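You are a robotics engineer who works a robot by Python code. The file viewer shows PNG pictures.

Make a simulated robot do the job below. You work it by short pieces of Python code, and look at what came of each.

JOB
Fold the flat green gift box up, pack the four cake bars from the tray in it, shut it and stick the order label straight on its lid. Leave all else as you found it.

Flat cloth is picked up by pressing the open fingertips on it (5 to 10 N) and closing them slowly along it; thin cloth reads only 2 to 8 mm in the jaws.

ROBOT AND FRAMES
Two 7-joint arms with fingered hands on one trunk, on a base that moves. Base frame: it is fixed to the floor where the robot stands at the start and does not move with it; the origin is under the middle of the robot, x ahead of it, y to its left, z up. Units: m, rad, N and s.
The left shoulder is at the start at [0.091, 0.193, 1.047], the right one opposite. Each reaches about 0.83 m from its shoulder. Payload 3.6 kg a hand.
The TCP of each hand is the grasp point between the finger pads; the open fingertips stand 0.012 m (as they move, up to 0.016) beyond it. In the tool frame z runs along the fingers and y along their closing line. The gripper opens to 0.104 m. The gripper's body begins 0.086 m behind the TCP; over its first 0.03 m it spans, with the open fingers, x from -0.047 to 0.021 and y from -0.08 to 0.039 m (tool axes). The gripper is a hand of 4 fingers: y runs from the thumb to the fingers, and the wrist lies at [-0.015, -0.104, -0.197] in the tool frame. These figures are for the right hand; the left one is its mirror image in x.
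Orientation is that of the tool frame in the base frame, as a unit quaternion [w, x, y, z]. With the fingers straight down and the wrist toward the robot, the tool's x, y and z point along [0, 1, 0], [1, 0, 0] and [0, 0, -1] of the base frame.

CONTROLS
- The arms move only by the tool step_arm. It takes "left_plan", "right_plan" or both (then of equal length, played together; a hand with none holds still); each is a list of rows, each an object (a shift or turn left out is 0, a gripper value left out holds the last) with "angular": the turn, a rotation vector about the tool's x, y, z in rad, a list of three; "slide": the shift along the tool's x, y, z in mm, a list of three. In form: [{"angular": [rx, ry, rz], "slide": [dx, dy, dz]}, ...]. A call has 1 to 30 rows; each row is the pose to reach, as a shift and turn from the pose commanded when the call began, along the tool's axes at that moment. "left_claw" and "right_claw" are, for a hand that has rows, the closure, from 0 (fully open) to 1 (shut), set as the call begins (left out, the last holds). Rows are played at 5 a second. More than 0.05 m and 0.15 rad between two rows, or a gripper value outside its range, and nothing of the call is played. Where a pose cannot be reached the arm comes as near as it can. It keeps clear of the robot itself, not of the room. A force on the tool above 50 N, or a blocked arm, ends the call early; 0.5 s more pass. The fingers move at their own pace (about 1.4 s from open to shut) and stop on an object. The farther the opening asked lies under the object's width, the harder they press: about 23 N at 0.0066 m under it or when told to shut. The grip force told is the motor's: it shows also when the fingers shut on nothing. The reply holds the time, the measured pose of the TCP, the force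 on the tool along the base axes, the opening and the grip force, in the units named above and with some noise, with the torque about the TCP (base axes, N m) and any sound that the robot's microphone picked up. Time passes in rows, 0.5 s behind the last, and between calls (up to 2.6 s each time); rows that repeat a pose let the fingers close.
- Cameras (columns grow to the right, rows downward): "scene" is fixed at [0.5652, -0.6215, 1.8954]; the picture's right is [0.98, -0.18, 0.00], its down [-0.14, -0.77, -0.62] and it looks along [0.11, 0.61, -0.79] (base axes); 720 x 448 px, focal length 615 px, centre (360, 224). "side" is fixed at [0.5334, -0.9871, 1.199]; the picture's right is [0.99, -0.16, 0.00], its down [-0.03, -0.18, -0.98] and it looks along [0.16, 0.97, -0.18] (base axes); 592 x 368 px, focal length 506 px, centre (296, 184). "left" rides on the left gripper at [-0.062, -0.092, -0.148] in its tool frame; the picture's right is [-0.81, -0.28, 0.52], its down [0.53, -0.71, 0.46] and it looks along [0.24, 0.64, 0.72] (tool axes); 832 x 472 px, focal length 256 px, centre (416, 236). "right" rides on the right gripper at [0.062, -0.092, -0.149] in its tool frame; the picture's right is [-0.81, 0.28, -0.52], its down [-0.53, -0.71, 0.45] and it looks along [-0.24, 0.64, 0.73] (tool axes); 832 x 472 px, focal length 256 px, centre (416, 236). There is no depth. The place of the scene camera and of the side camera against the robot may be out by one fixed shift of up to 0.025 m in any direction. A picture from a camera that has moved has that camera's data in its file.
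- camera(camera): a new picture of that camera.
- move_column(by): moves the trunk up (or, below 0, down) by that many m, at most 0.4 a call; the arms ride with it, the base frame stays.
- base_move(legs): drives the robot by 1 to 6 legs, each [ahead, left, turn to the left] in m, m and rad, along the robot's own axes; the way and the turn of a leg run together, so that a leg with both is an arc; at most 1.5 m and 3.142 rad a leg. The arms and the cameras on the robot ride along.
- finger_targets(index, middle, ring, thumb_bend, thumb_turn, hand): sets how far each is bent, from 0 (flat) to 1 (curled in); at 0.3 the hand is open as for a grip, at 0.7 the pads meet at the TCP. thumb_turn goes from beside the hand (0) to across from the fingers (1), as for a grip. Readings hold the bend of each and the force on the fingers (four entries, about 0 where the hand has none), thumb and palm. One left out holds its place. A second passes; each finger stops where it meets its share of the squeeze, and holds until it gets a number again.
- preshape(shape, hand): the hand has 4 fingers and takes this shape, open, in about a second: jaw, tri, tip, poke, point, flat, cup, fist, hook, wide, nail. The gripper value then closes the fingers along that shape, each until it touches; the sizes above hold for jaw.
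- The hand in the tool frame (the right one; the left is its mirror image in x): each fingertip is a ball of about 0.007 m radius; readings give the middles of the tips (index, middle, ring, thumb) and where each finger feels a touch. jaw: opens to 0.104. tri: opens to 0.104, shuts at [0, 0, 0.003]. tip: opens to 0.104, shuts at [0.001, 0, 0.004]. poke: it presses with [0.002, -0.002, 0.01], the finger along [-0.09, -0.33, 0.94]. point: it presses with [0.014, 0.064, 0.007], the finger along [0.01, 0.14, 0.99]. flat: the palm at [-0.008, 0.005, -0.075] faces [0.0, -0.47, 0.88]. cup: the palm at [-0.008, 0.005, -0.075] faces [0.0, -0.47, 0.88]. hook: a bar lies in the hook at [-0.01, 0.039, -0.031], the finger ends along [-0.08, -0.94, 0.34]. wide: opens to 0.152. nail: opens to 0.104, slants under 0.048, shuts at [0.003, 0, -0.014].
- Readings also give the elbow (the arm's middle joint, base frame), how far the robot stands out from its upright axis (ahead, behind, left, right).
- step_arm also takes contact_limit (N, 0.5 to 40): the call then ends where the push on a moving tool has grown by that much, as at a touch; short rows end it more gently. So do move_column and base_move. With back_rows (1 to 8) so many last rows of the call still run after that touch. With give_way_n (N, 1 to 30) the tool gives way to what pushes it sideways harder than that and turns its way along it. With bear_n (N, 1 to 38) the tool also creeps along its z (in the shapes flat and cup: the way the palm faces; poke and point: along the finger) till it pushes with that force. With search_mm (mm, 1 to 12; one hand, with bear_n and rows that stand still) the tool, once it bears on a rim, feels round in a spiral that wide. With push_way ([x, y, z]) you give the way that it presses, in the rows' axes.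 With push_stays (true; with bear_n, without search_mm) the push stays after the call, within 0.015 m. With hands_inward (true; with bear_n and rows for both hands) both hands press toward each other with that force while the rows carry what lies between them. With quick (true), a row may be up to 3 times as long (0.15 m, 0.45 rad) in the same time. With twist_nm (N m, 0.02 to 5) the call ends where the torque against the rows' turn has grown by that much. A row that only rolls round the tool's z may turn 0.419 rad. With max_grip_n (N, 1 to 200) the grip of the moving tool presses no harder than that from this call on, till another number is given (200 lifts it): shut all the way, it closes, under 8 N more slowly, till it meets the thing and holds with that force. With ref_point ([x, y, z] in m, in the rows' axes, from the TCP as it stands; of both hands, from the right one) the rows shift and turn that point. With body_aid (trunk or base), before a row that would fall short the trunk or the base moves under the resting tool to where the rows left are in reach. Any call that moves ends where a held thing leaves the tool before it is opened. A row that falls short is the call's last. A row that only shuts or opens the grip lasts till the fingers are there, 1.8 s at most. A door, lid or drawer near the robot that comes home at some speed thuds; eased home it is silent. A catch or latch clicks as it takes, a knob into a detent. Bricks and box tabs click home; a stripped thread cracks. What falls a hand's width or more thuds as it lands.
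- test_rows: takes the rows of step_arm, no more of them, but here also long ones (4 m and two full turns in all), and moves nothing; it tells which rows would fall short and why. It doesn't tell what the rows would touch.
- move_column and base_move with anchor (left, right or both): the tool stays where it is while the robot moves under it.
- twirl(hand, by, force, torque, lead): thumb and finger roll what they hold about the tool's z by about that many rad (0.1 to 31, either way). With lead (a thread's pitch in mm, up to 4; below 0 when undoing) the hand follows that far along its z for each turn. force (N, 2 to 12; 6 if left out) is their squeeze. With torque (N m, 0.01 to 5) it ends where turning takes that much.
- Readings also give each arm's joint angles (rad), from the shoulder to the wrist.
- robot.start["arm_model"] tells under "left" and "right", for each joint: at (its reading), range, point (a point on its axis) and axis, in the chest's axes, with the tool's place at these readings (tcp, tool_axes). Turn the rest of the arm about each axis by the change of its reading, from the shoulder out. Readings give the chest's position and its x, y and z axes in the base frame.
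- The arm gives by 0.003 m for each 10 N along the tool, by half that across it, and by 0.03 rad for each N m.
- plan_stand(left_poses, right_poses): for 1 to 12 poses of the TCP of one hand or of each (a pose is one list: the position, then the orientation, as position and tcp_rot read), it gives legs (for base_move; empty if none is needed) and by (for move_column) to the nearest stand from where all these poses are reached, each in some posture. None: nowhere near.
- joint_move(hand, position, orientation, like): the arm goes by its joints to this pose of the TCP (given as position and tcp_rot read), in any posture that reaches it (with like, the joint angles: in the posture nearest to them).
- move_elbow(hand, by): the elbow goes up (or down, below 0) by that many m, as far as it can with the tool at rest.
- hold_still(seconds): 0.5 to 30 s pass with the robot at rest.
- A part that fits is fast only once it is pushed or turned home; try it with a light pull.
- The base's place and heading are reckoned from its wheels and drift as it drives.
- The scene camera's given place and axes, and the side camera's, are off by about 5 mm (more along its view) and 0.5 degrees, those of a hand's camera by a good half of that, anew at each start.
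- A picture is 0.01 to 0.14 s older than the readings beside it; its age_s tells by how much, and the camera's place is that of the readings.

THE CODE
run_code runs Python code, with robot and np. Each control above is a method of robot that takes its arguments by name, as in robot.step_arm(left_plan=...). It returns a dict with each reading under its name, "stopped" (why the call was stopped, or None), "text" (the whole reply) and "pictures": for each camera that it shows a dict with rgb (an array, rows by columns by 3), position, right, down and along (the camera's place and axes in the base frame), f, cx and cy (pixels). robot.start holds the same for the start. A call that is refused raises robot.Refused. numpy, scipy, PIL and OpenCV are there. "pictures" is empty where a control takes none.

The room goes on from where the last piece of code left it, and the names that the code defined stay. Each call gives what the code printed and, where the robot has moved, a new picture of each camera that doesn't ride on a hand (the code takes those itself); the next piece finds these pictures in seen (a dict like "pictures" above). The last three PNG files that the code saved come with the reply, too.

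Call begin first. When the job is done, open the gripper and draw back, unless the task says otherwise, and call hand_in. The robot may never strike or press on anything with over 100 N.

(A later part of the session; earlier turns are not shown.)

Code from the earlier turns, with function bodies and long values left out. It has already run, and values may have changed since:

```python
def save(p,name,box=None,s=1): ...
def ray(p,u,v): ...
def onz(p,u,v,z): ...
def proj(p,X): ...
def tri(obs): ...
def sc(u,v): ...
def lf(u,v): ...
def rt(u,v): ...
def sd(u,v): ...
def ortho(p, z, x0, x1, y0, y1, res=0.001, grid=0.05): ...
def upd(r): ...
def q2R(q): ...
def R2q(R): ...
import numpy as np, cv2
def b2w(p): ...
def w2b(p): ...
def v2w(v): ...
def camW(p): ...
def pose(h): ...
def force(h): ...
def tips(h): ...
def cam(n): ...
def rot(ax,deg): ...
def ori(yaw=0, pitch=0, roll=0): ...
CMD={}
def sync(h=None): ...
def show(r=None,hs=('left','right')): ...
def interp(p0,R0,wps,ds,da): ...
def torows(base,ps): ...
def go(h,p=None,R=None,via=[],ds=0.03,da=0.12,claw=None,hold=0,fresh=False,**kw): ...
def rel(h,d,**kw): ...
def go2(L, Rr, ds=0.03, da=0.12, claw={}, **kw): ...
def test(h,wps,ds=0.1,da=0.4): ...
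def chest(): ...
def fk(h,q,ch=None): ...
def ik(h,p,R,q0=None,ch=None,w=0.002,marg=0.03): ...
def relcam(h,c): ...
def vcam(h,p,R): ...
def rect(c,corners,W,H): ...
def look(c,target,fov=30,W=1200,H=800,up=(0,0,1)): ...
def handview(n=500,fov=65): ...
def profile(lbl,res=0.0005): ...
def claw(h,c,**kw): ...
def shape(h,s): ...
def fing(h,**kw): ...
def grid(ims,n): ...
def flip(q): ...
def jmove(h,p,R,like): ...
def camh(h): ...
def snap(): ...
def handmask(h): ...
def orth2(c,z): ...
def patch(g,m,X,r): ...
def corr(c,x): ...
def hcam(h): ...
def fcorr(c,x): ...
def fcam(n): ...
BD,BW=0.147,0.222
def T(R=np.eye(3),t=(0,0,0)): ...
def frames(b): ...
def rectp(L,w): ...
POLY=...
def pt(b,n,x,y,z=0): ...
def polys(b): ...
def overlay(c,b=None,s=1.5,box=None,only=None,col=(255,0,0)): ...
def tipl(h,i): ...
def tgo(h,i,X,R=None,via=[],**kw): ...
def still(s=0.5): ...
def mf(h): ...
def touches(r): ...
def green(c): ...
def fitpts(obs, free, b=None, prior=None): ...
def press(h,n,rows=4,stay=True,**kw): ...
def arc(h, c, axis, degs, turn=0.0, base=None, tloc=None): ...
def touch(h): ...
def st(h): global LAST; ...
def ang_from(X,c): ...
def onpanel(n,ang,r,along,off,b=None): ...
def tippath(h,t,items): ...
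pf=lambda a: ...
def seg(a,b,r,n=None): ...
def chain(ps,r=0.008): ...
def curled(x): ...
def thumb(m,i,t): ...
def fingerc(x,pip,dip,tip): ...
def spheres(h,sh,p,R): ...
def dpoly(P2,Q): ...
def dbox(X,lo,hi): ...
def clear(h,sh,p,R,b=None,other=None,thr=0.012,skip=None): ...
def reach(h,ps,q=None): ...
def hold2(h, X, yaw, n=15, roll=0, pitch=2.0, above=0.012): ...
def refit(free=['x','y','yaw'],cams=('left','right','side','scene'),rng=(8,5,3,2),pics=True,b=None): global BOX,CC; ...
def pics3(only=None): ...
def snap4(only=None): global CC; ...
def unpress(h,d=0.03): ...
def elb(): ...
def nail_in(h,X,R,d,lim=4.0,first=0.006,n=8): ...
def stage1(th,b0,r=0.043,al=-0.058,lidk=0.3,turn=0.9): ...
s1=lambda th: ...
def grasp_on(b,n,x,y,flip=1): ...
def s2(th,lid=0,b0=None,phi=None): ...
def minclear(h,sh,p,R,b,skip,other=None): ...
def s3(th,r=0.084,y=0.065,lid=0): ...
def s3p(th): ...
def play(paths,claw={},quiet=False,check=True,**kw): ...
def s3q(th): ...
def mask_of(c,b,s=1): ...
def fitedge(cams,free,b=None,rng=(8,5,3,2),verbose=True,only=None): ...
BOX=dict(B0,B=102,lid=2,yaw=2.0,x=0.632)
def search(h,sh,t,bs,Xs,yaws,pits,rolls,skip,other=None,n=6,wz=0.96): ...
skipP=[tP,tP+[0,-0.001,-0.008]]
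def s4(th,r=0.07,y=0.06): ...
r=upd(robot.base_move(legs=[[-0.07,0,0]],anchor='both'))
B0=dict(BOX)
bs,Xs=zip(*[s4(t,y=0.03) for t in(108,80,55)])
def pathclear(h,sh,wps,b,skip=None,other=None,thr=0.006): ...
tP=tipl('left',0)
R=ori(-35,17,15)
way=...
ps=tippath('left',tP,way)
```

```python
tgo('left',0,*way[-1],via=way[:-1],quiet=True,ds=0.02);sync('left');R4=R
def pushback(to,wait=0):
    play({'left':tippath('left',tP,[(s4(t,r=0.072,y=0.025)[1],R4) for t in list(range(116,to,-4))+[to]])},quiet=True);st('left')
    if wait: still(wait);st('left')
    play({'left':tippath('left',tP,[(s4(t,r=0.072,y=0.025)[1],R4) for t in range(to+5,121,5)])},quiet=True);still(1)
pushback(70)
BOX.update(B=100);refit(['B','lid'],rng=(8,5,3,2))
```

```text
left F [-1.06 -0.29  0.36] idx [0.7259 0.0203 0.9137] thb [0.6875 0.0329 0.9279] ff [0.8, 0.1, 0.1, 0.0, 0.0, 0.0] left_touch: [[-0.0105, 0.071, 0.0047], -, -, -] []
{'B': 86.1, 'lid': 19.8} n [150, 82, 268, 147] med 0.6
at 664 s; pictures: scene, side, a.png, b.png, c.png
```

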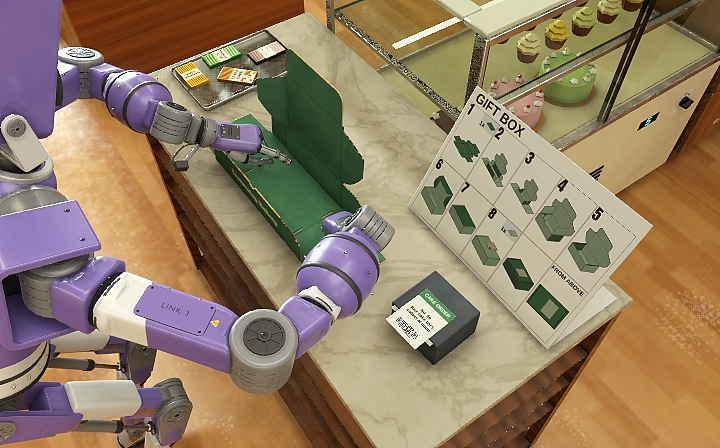

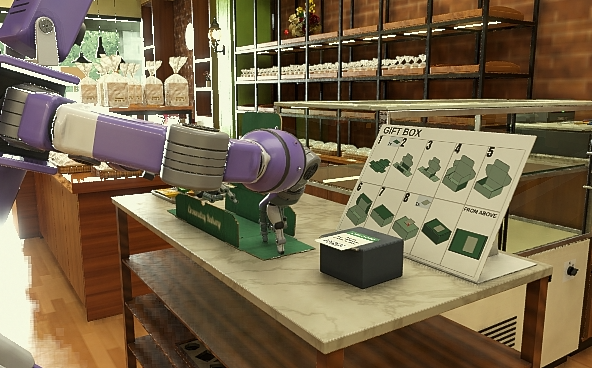

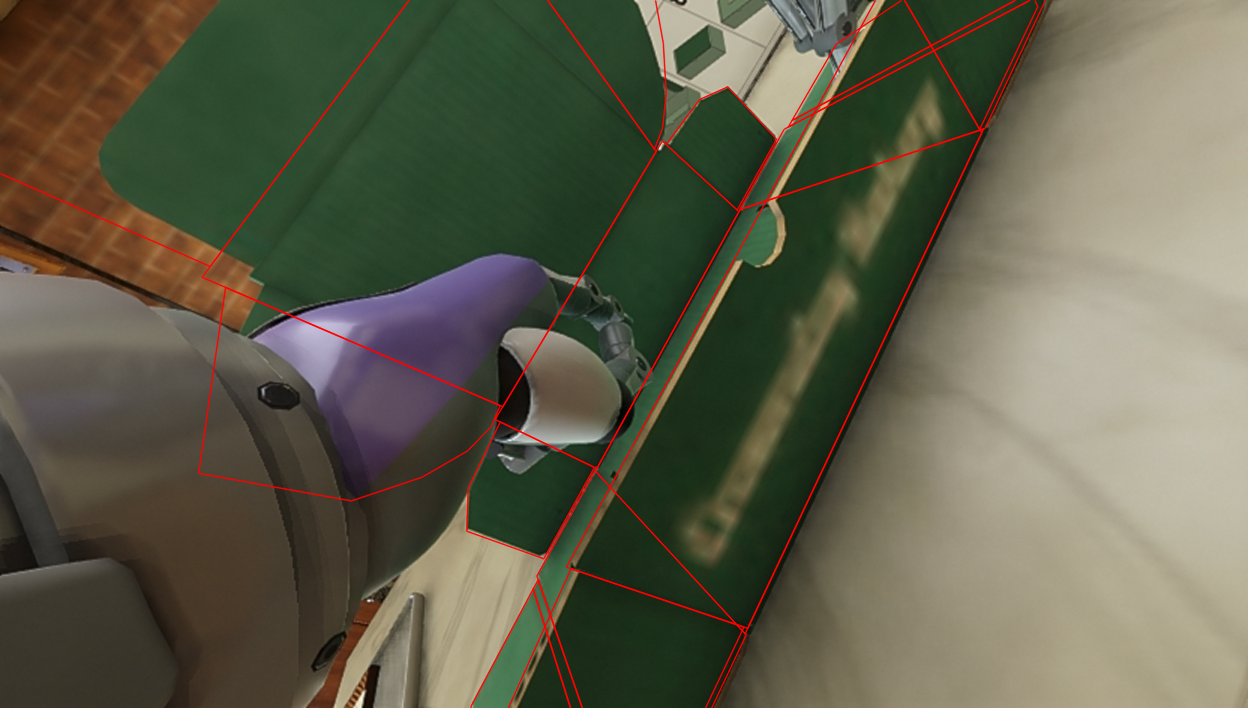

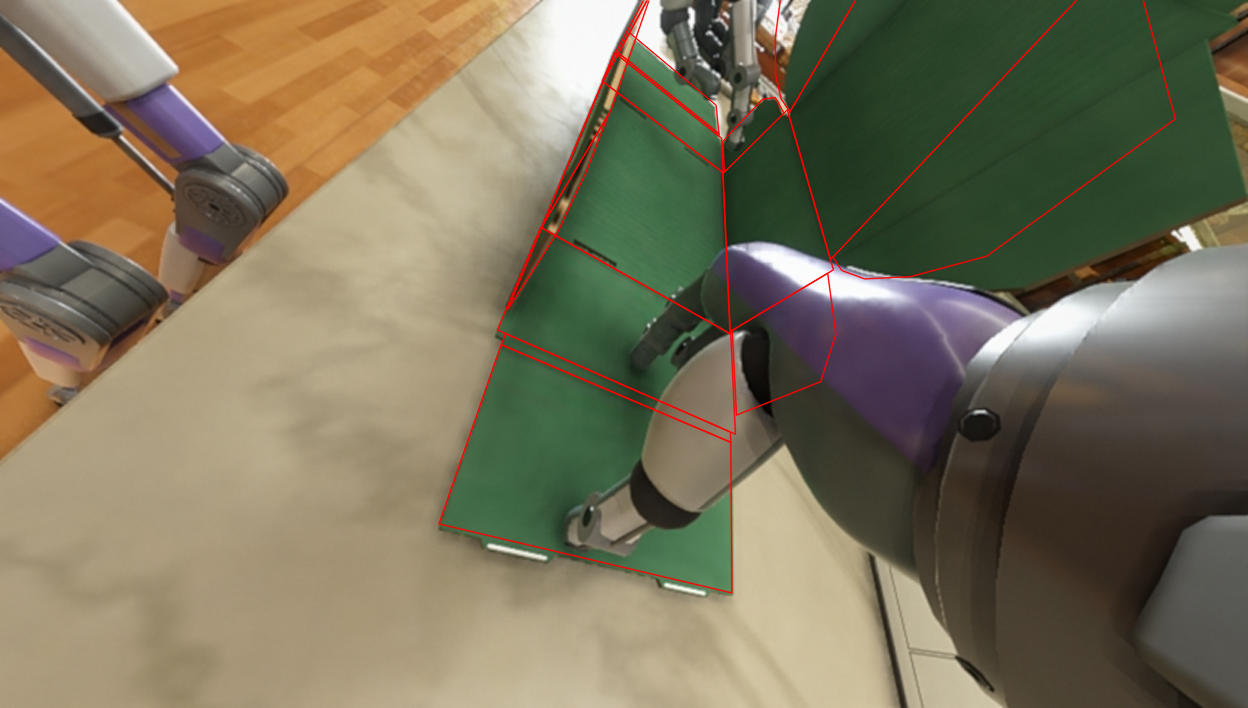

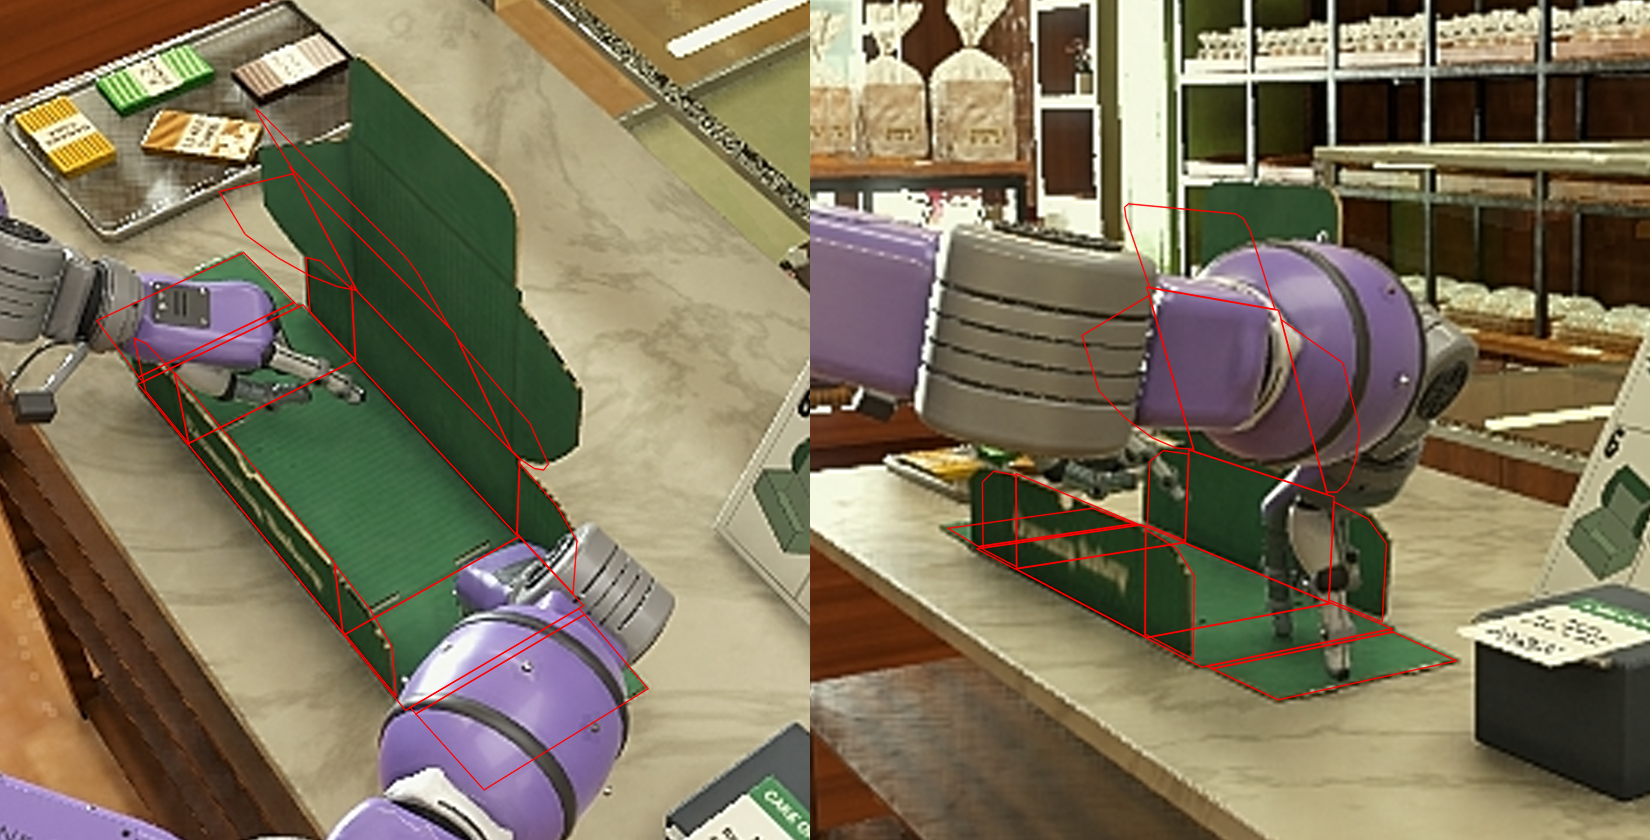

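```python
BOX.update(B=86,lid=0)
tgo('left',0,(0.61,0.24,0.98),ori(-75,25),via=[((0.62,0.03,0.955),ori(-42,15,10)),((0.60,0.08,0.97),ori(-55,12,5)),((0.59,0.16,0.975),ori(-65,12))],quiet=True,ds=0.02);sync('left')
refit(['B','lid','F','fL','x','y','yaw'],rng=(8,5,3,2));B0=dict(BOX)
def earp(n,phi,b0,r=0.048,hgt=0.04,off=-0.0088):
    b=dict(b0);b[n]=phi; sg=np.sign(POLY[n][3][1]); return b,pt(b,n,r,sg*hgt,off)
for n,b0 in(('eFL',B0),('eBL',dict(B0,eFL=92))):
    print(n)
    for phis in((-12,0,30),(60,90),(115,135)):
        bs,Xs=zip(*[earp(n,a,b0) for a in phis]);print(' ',phis,np.round(Xs[0],3),np.round(Xs[-1],3))
        search('left','point',tP,bs,Xs,(-110,-95,-80,-65),(20,30,40),(0,),skipP,n=4,wz=0.92)
```

```text
{'B': 86.6, 'lid': -1.5, 'F': 85.8, 'fL': 36.6, 'x': 0.6353, 'y': -0.008, 'yaw': 1.2} n [210, 120, 326, 285] med 0.39
eFL
  (-12, 0, 30) [0.537 0.144 0.88 ] [0.572 0.146 0.882]
    (1, 'eFL') -65 40 0 0.4 0.43 0.92
    (0, 'eFL') -65 30 0 0.38 0.4 0.97
    (-1, 'eFL') -65 20 0 0.36 0.39 1.01
    (-4, 'eFL') -80 20 0 0.41 0.44 1.01
  (60, 90) [0.593 0.132 0.884] [0.604 0.109 0.884]
    (13, 'eFL') -65 40 0 0.43 0.43 0.93
    (11, 'eFL') -65 30 0 0.41 0.41 0.97
    (10, 'eFL') -80 30 0 0.47 0.47 0.97
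    (9, 'eFL') -95 30 0 0.52 0.53 0.97
  (115, 135) [0.604 0.088 0.884] [0.597 0.073 0.884]
    (10, 'eFL') -95 30 0 0.51 0.52 0.97
    (8, 'eFL') -95 20 0 0.49 0.5 1.01
    (8, 'eFL') -80 30 0 0.45 0.46 0.97
    (7, 'eFL') -80 20 0 0.44 0.45 1.01
eBL
  (-12, 0, 30) [0.727 0.148 0.88 ] [0.692 0.148 0.882]
    (-7, 'eBL') -80 20 0 0.55 0.58 1.01
    (-9, 'eBL') -65 20 0 0.49 0.52 1.01
    (-9, 'eBL') -65 30 0 0.5 0.53 0.97
    (-10, 'eBL') -65 40 0 0.52 0.55 0.92
  (60, 90) [0.671 0.133 0.883] [0.661 0.11  0.884]
    (9, 'eBL') -95 20 0 0.56 0.58 1.01
    (9, 'eBL') -80 30 0 0.52 0.54 0.97
    (7, 'eBL') -80 20 0 0.51 0.52 1.01
    (7, 'eBL') -65 30 0 0.46 0.48 0.97
  (115, 135) [0.662 0.089 0.884] [0.669 0.074 0.883]
    (11, 'eBL') -65 30 0 0.46 0.46 0.97
    (9, 'eBL') -80 30 0 0.52 0.52 0.97
    (5, 'tray') -65 40 0 0.47 0.48 0.93
    (4, 'B') -95 30 0 0.57 0.58 0.97
at 668 s; pictures: scene, side, a.png, b.png, c.png
```

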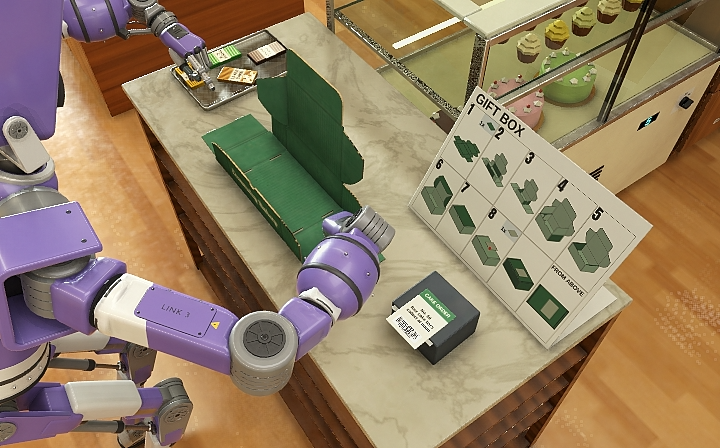

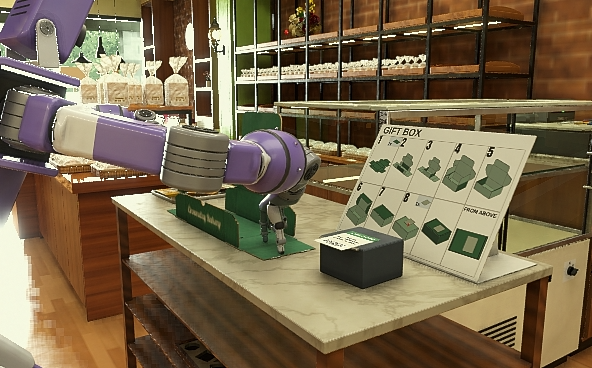

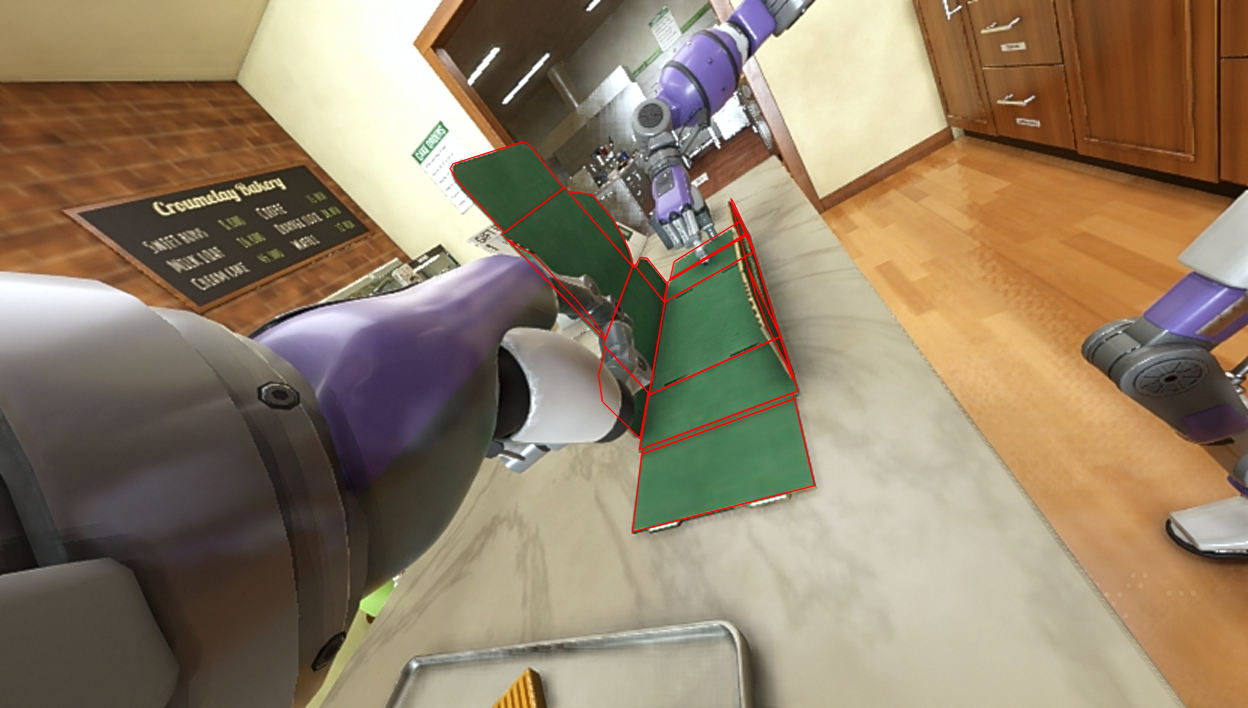

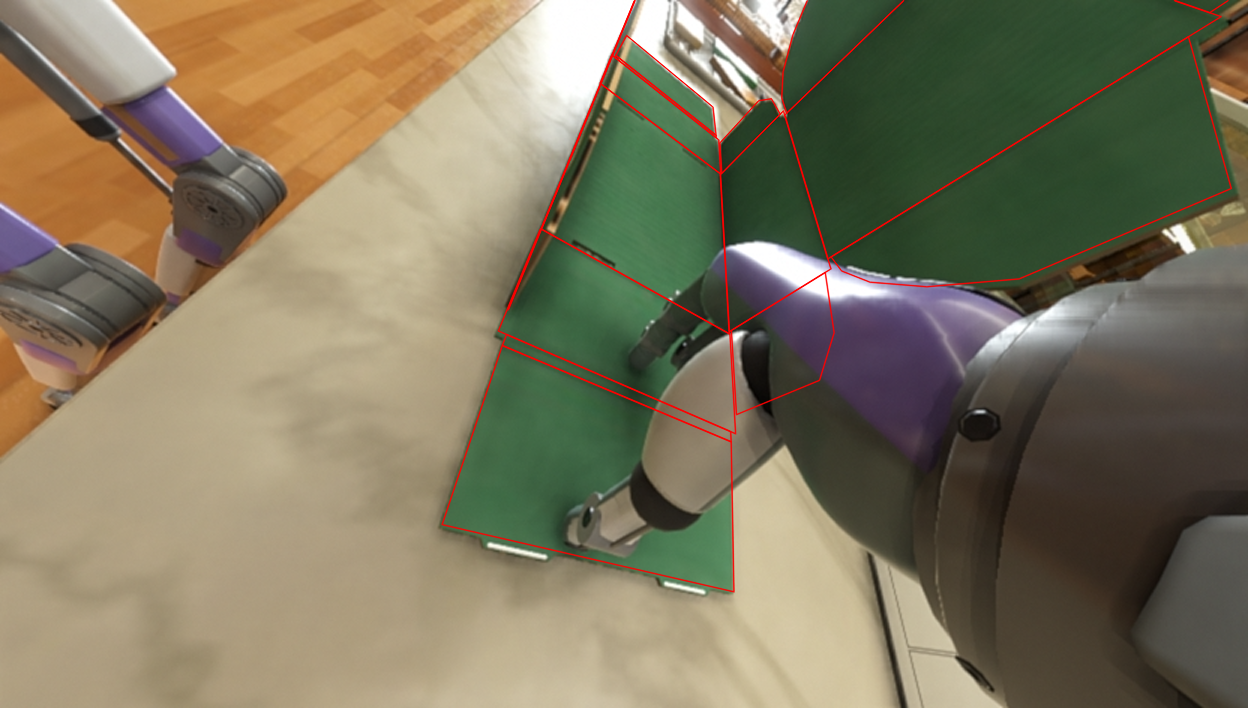

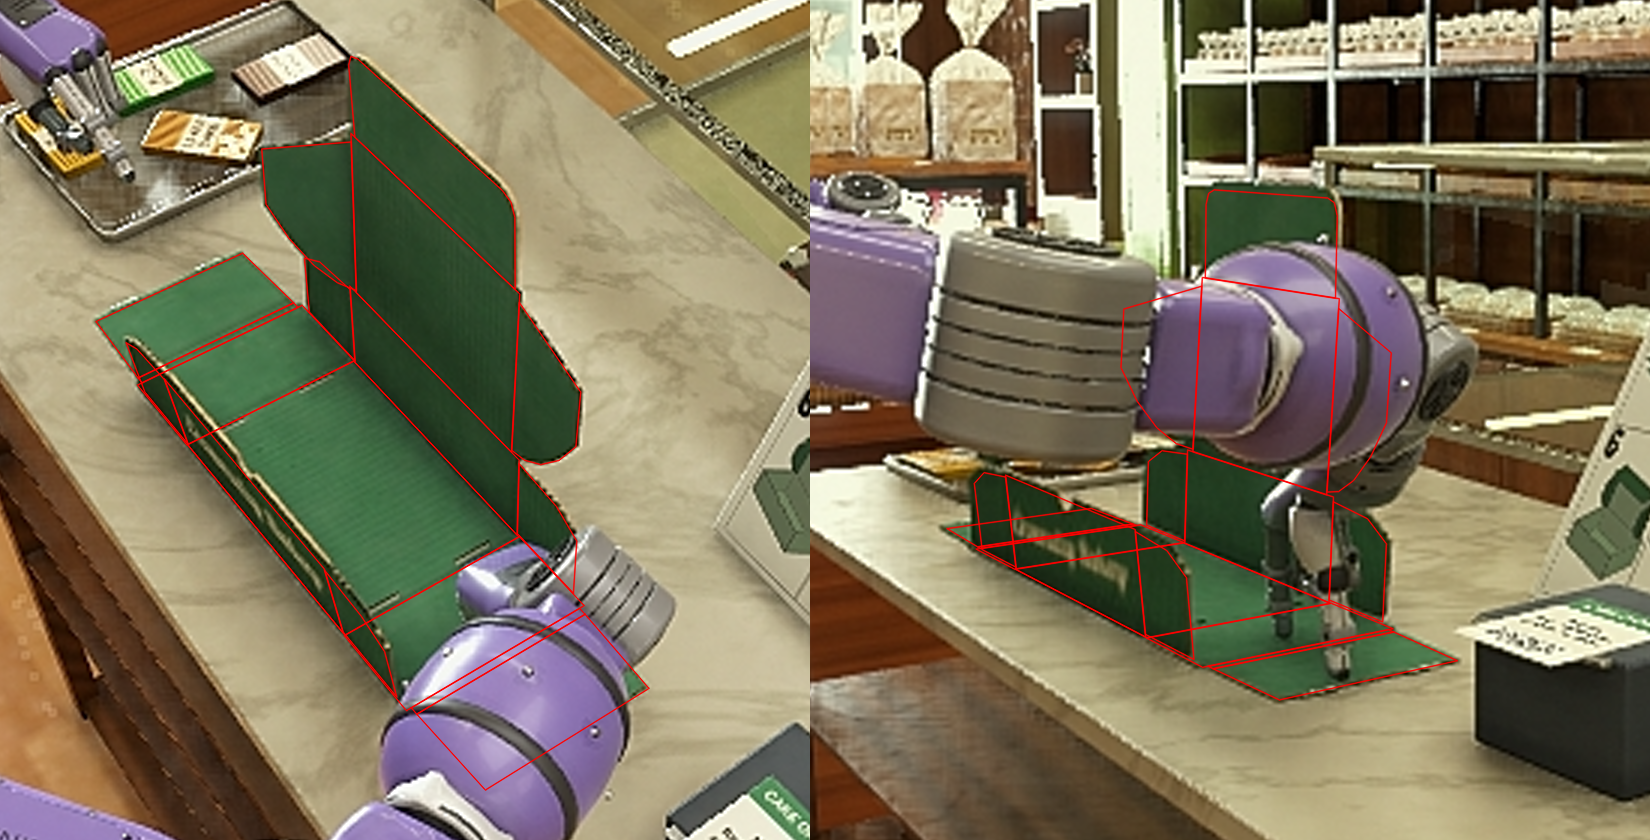

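```python
def fe(phi):
    b,X=earp('eFL',phi,B0,r=0.050); return b,X,ori(np.interp(phi,[0,70,125],[-60,-75,-90]),28)
for a in(-14,0,30,60,90,115,133):
    b,X,R=fe(a);print(a,clear('left','point',X-R@tP,R,dict(b,eFL=max(a,0)),skip=skipP,thr=0.008))
b,X,R=fe(-16)
way=[((0.56,0.21,0.95),ori(-65,26)),(X+[0,0.035,0.02],R),(X,R)];print(pathclear('left','point',tippath('left',tP,way),B0,thr=0.01))
tgo('left',0,*way[-1],via=way[:-1],quiet=True,ds=0.02);sync('left')
for a in(range(-10,61,5),range(65,111,5),range(114,131,4)):
    play({'left':tippath('left',tP,[fe(t)[1:] for t in a])},quiet=True);st('left')
BOX.update(eFL=130);snap4()
```

```text
-14 {}
0 {'eFL': (3, [-13, 57, -16])}
30 {'eFL': (8, [-13, 57, -16])}
60 {}
90 {}
115 {}
133 {}
{}
left F [-3.17  1.74  2.25] idx [0.5933 0.1296 0.8856] thb [0.5774 0.168  0.8925] ff [4.1, 0.0, 0.0, 0.1, 0.1, 0.0] left_touch: [[-0.011, 0.0712, 0.0038], -, -, -] []
left F [-4.95  7.13  5.77] idx [0.6069 0.0944 0.8899] thb [0.5998 0.1347 0.8978] ff [0.0, 7.7, 2.5, 0.1, 0.0, 0.0] left_touch: [-, [0.0156, 0.0211, -0.0259], [0.0228, 0.0162, -0.0306], -] []
!! off target left 0.0105 0.029
left F [ 3.45 11.37 11.88] idx [0.6048 0.0799 0.8934] thb [0.6002 0.1206 0.9011] ff [0.0, 5.4, 14.4, 0.0, 0.0, 0.0] left_touch: [-, [0.016, 0.0022, -0.0329], [0.0216, 0.0077, -0.0338], -] []
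at 680 s; pictures: scene, side, a.png, b.png, c.png
```

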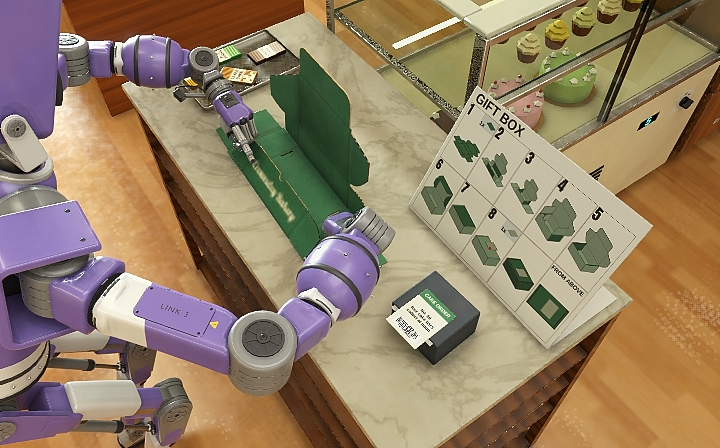

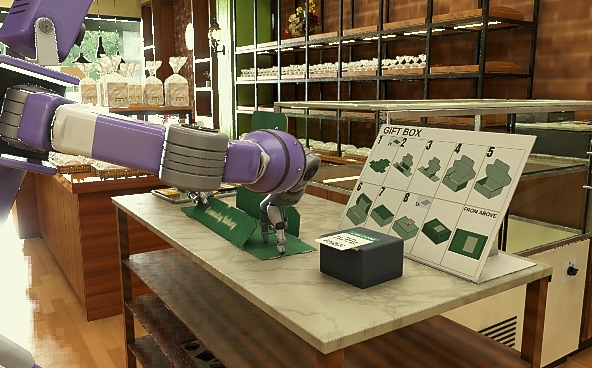

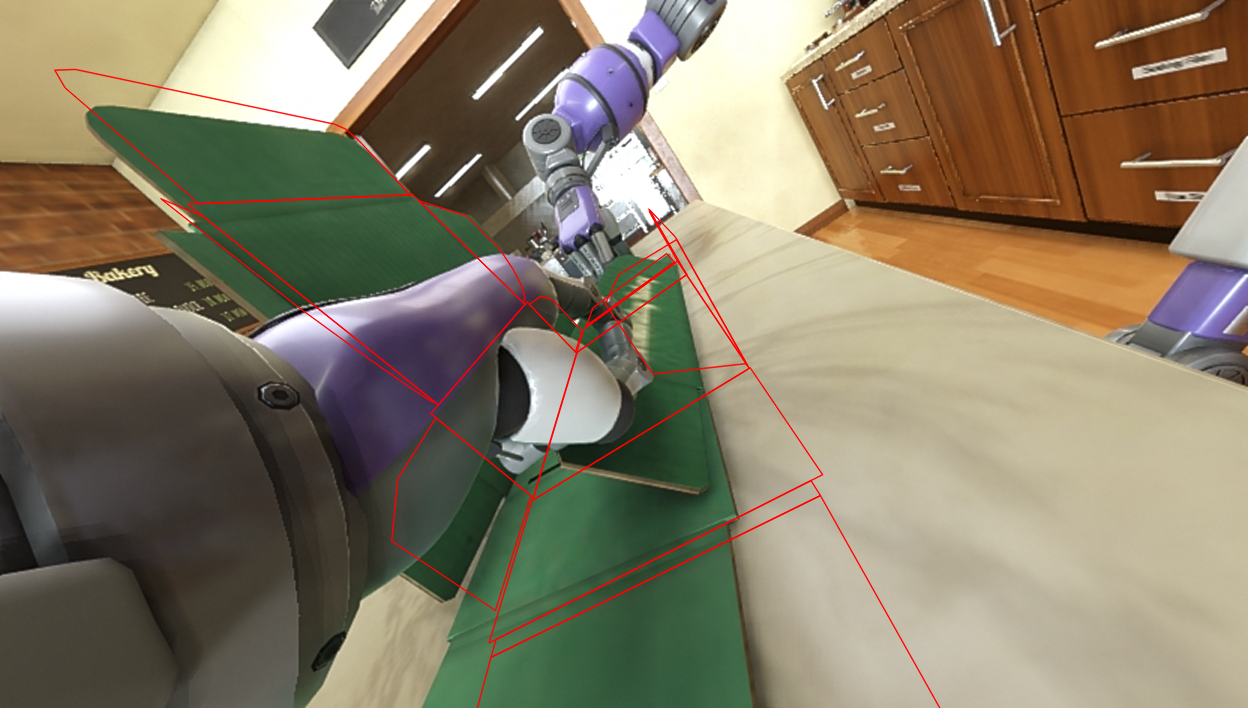

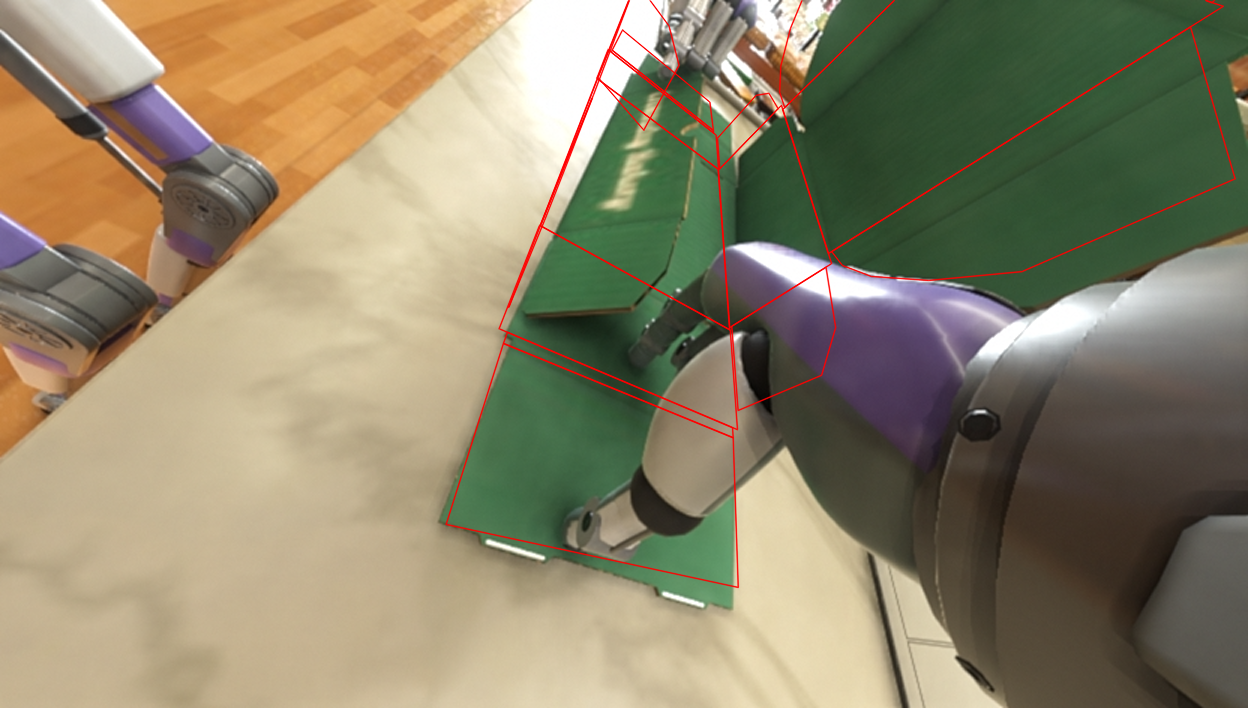

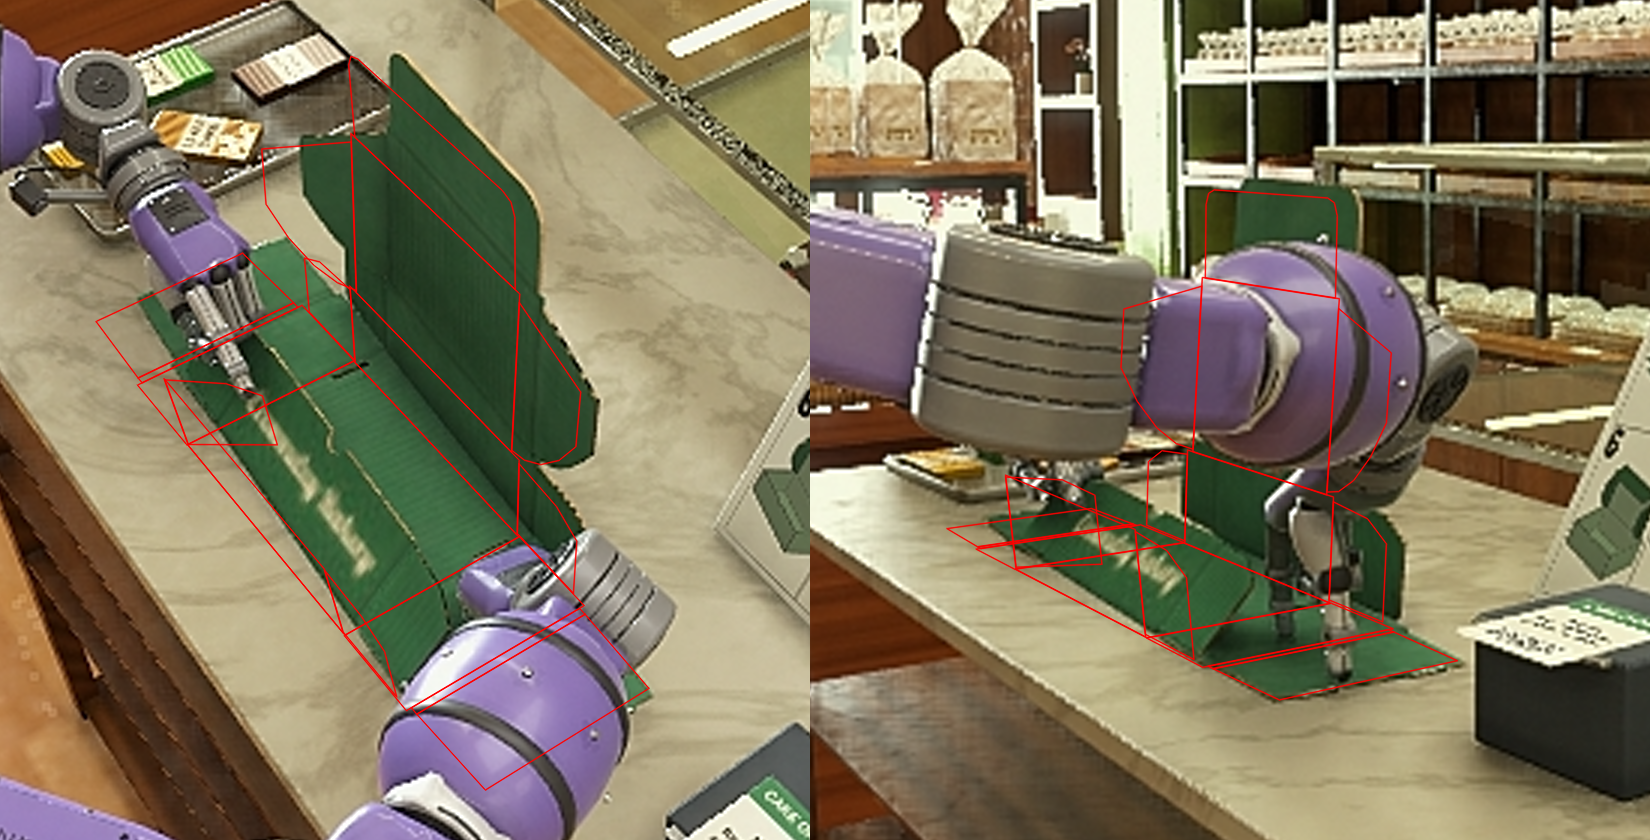

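```python
sync('left');p,R=CMD['left']
go('left',p+[-0.05,0.06,0.08],via=[(p+[-0.008,0.003,0.012],R),(p+[-0.04,0.01,0.03],R)],ds=0.012,quiet=True);sync('left')
tgo('left',0,(0.60,0.24,0.98),ori(-75,25),quiet=True);still(2)
BOX=dict(B0,F=100,yaw=-5,x=0.655,y=-0.012)
refit(['x','y','yaw'],rng=(12,8,5),pics=False);refit(['B','lid','F','eFL','x','y','yaw'],rng=(8,5,3,2))
```

```text
!! off target left 0.0083 0.02
{'x': 0.6528, 'y': -0.012, 'yaw': -2.9} n [311, 199, 339, 307] med 0.41
{'B': 87.5, 'lid': -1.8, 'F': 100.5, 'eFL': -2.6, 'x': 0.6533, 'y': -0.0117, 'yaw': -2.9} n [304, 178, 327, 308] med 0.34
at 686 s; pictures: scene, side, a.png, b.png, c.png
```

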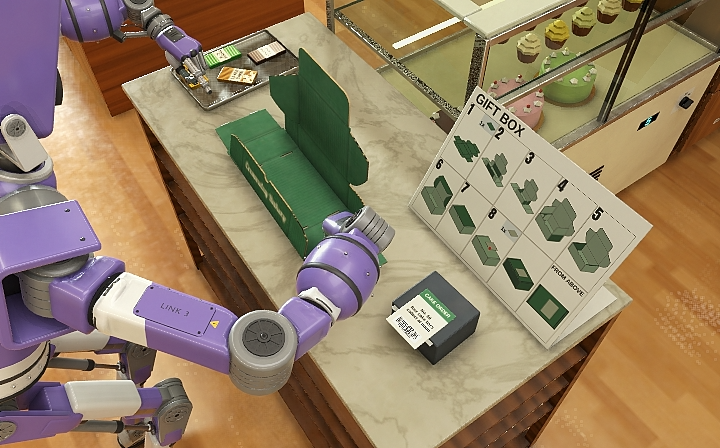

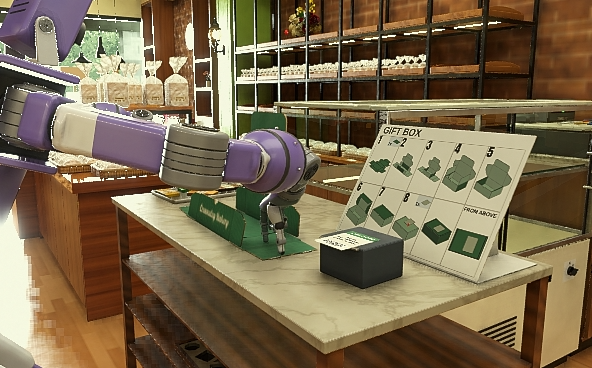

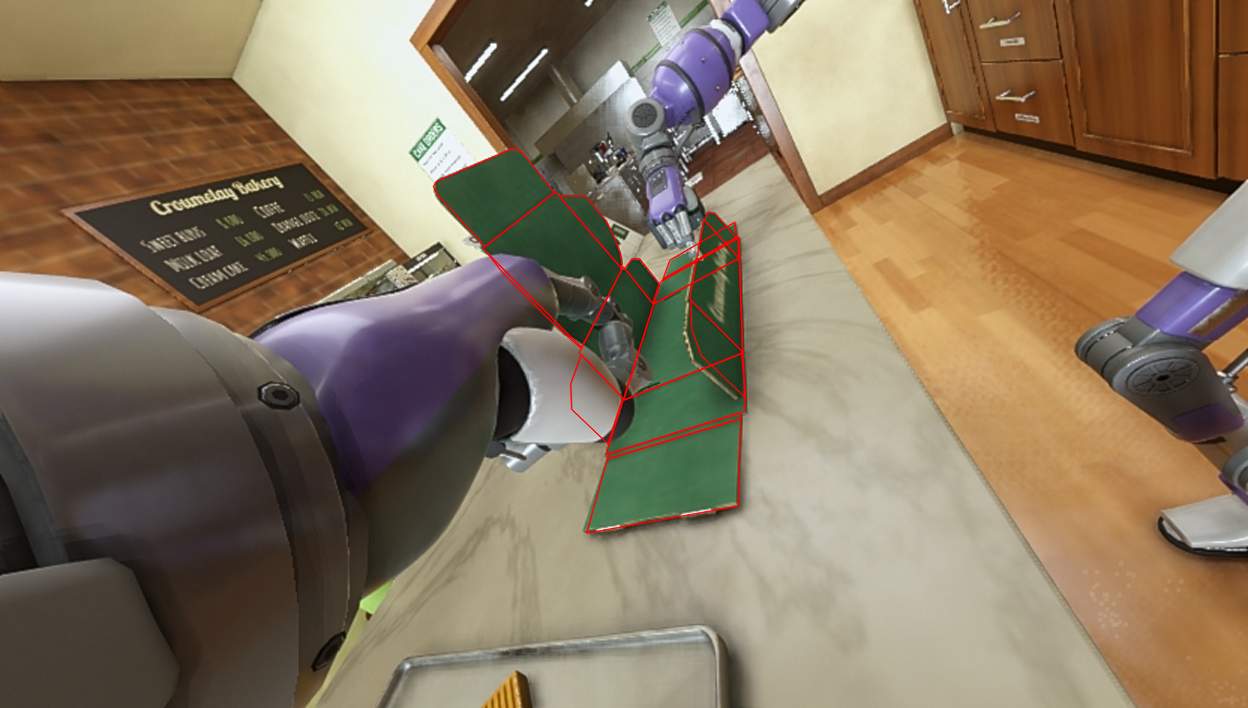

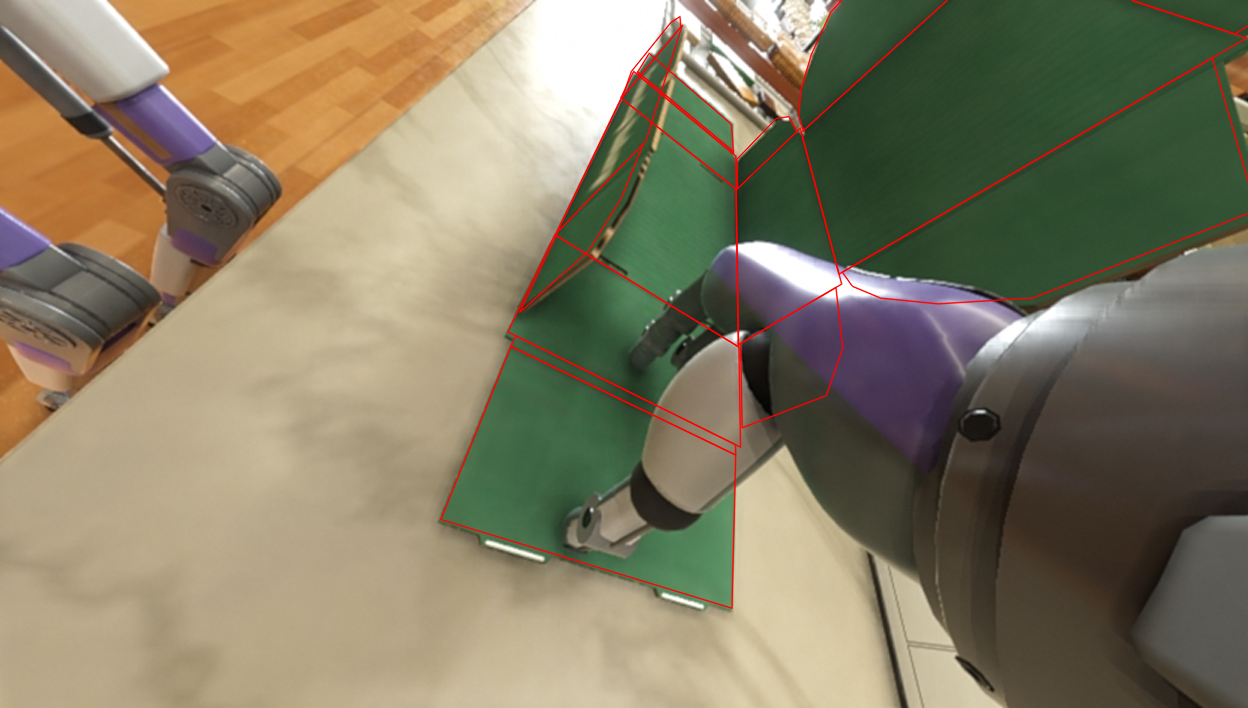

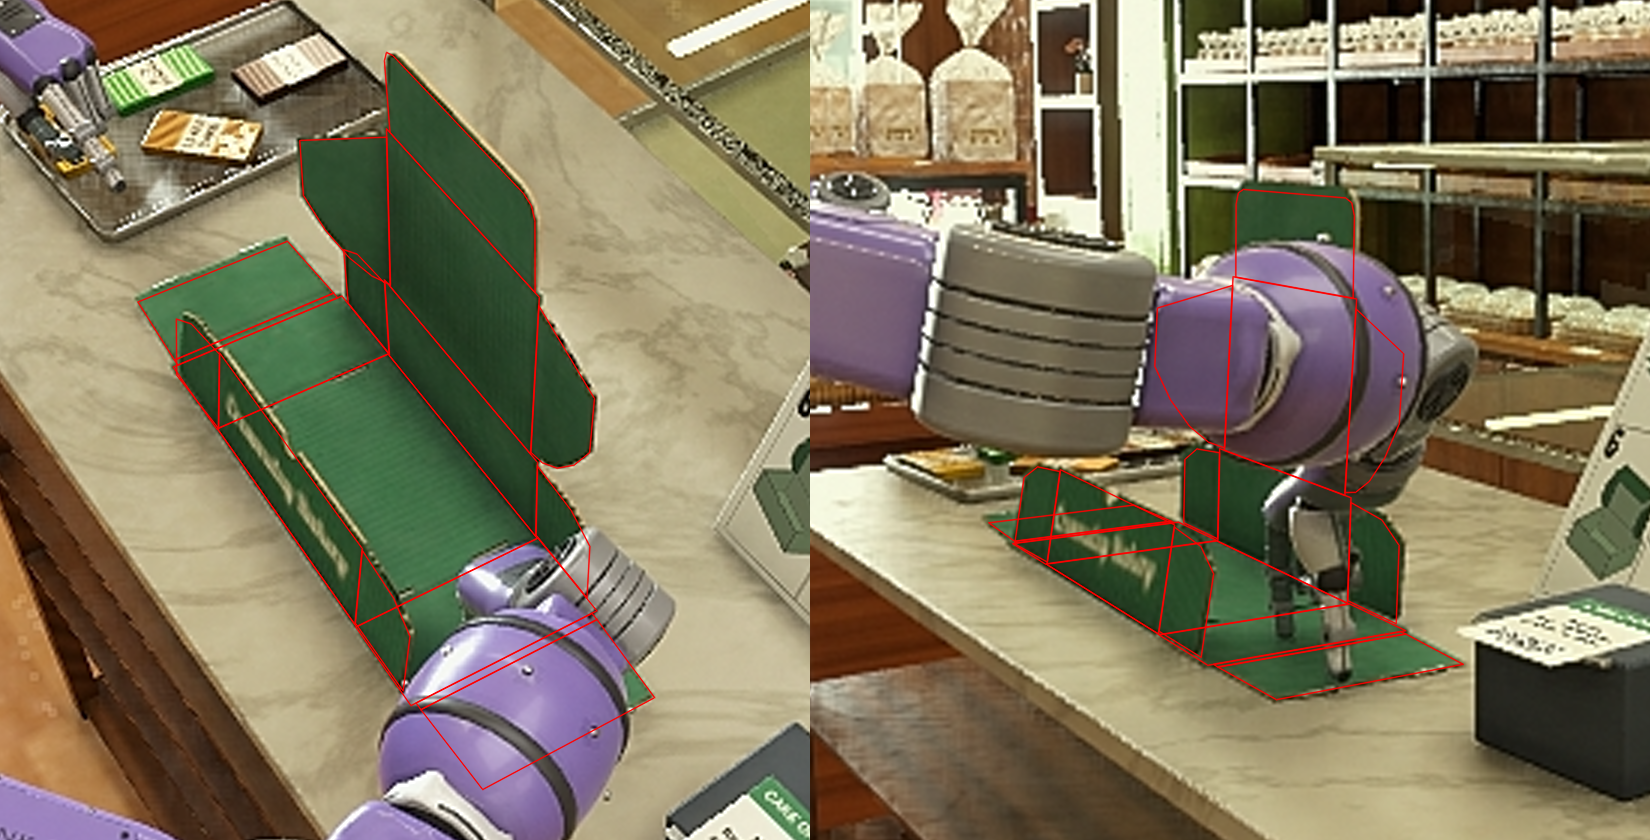

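```python
B0=dict(BOX,eFL=0)
def bori(yaw,pitch=0,roll=0,b=None): return rot('z',(b or BOX)['yaw'])@ori(yaw,pitch,roll)
def holdpose(x,y,yaw,roll,pitch=1.2,dz=0,b=None):
    # middle between the pad centres at (x,y) of the bottom panel
    R=bori(yaw,pitch,roll,b); return pt(b or BOX,'bot',x,y,0.009+dz)-R@[0,0,0.003],R
for rl,F in((10,100),(0,95),(-8,88),(-12,85),(-15,82)):
    p,R=holdpose(-BD/2+0.025,-0.035,90,rl);print(rl,F,clear('right','tip',p,R,dict(B0,F=F),thr=0.012),reach('right',[(p,R)]))
```

```text
10 100 {'bot': (0, [0, -59, 2]), 'F': (6, [1, -41, -63]), 'sR': (10, [0, -59, 2]), 'table': (2, [0, -59, 2])} (np.float64(0.0), array([ 1.82,  0.62, -1.49,  1.49,  1.95, -1.07, -0.78]))
0 95 {'bot': (0, [0, -59, 2]), 'F': (1, [1, -41, -63]), 'sR': (10, [0, -59, 2]), 'table': (2, [0, -59, 2])} (np.float64(0.0), array([ 1.83,  0.7 , -1.51,  1.67,  1.78, -0.93, -0.71]))
-8 88 {'bot': (0, [0, -59, 2]), 'F': (0, [1, -39, -69]), 'sR': (10, [0, -59, 2]), 'table': (2, [0, -59, 2])} (np.float64(0.0), array([ 1.82,  0.75, -1.52,  1.8 ,  1.6 , -0.84, -0.62]))
-12 85 {'bot': (0, [0, -59, 2]), 'F': (-1, [1, -39, -69]), 'sR': (10, [0, -59, 2]), 'table': (2, [0, -59, 2])} (np.float64(0.0), array([ 1.81,  0.77, -1.52,  1.86,  1.49, -0.8 , -0.57]))
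-15 82 {'bot': (0, [0, -59, 2]), 'F': (-1, [1, -39, -69]), 'sR': (10, [0, -59, 2]), 'table': (2, [0, -59, 2])} (np.float64(0.0), array([ 1.79,  0.79, -1.52,  1.9 ,  1.4 , -0.78, -0.53]))
at 686 s; pictures: none, as the robot has not moved
```

```python
import dis
snap4()
st('left'); st('right'); print(elb())
print(POLY.keys(), BD,BW)
for k in POLY: print(k,np.round(POLY[k],4).tolist())
```

```text
left F [-0.28 -0.19  0.55] idx [0.5994 0.2374 0.9811] thb [0.5851 0.275  0.9918] ff [0.0, 0.1, 0.1, 0.1, 0.0, 0.1] None []
right F [ 0.   -0.81 25.75] idx [ 0.6395 -0.1808  0.8497] thb [ 0.6213 -0.2735  0.8495] ff [11.0, 0.0, 0.0, 0.0, 14.1, 0.0] right_touch: [[0.003, 0.0505, 0.0103], -, -, [0.0042, -0.0541, 0.0106]] []
elbows [0.281 0.486 1.113] [ 0.362 -0.443  1.088]
None
dict_keys(['bot', 'F', 'B', 'lid', 'tuck', 'eFL', 'eBL', 'fL', 'sL', 'rL', 'iL', 'eFR', 'eBR', 'fR', 'sR', 'rR', 'iR']) 0.147 0.222
bot [[-0.0735, -0.111], [0.0735, -0.111], [0.0735, 0.111], [-0.0735, 0.111]]
F [[0.0, -0.109], [0.0755, -0.109], [0.0755, 0.109], [0.0, 0.109]]
B [[0.0, -0.109], [0.0775, -0.109], [0.0775, 0.109], [0.0, 0.109]]
lid [[0.0, -0.1], [0.141, -0.1], [0.141, 0.1], [0.0, 0.1]]
tuck [[0.0, -0.095], [0.058, -0.095], [0.067, -0.091], [0.07, -0.082], [0.07, 0.082], [0.067, 0.091], [0.058, 0.095], [0.0, 0.095]]
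eFL [[0.0, 0.002], [0.068, 0.002], [0.068, 0.057], [0.044, 0.07], [0.0, 0.074]]
eBL [[0.0, -0.002], [0.068, -0.002], [0.068, -0.057], [0.044, -0.07], [0.0, -0.074]]
fL [[0.0, -0.002], [0.015, -0.005], [0.033, -0.016], [0.052, -0.036], [0.068, -0.062], [0.068, -0.11], [0.0, -0.134]]
sL [[0.0, -0.074], [0.078, -0.074], [0.078, 0.074], [0.0, 0.074]]
rL [[0.0, -0.07], [0.0065, -0.07], [0.0065, 0.07], [0.0, 0.07]]
iL [[0.0, -0.07], [0.076, -0.067], [0.076, 0.067], [0.0, 0.07]]
eFR [[0.0, -0.002], [0.068, -0.002], [0.068, -0.057], [0.044, -0.07], [0.0, -0.074]]
eBR [[0.0, 0.002], [0.068, 0.002], [0.068, 0.057], [0.044, 0.07], [0.0, 0.074]]
fR [[0.0, 0.002], [0.015, 0.005], [0.033, 0.016], [0.052, 0.036], [0.068, 0.062], [0.068, 0.11], [0.0, 0.134]]
sR [[0.0, -0.074], [0.078, -0.074], [0.078, 0.074], [0.0, 0.074]]
rR [[0.0, -0.07], [0.0065, -0.07], [0.0065, 0.07], [0.0, 0.07]]
iR [[0.0, -0.07], [0.076, -0.067], [0.076, 0.067], [0.0, 0.07]]
at 687 s; pictures: scene, side, a.png, b.png, c.png
```

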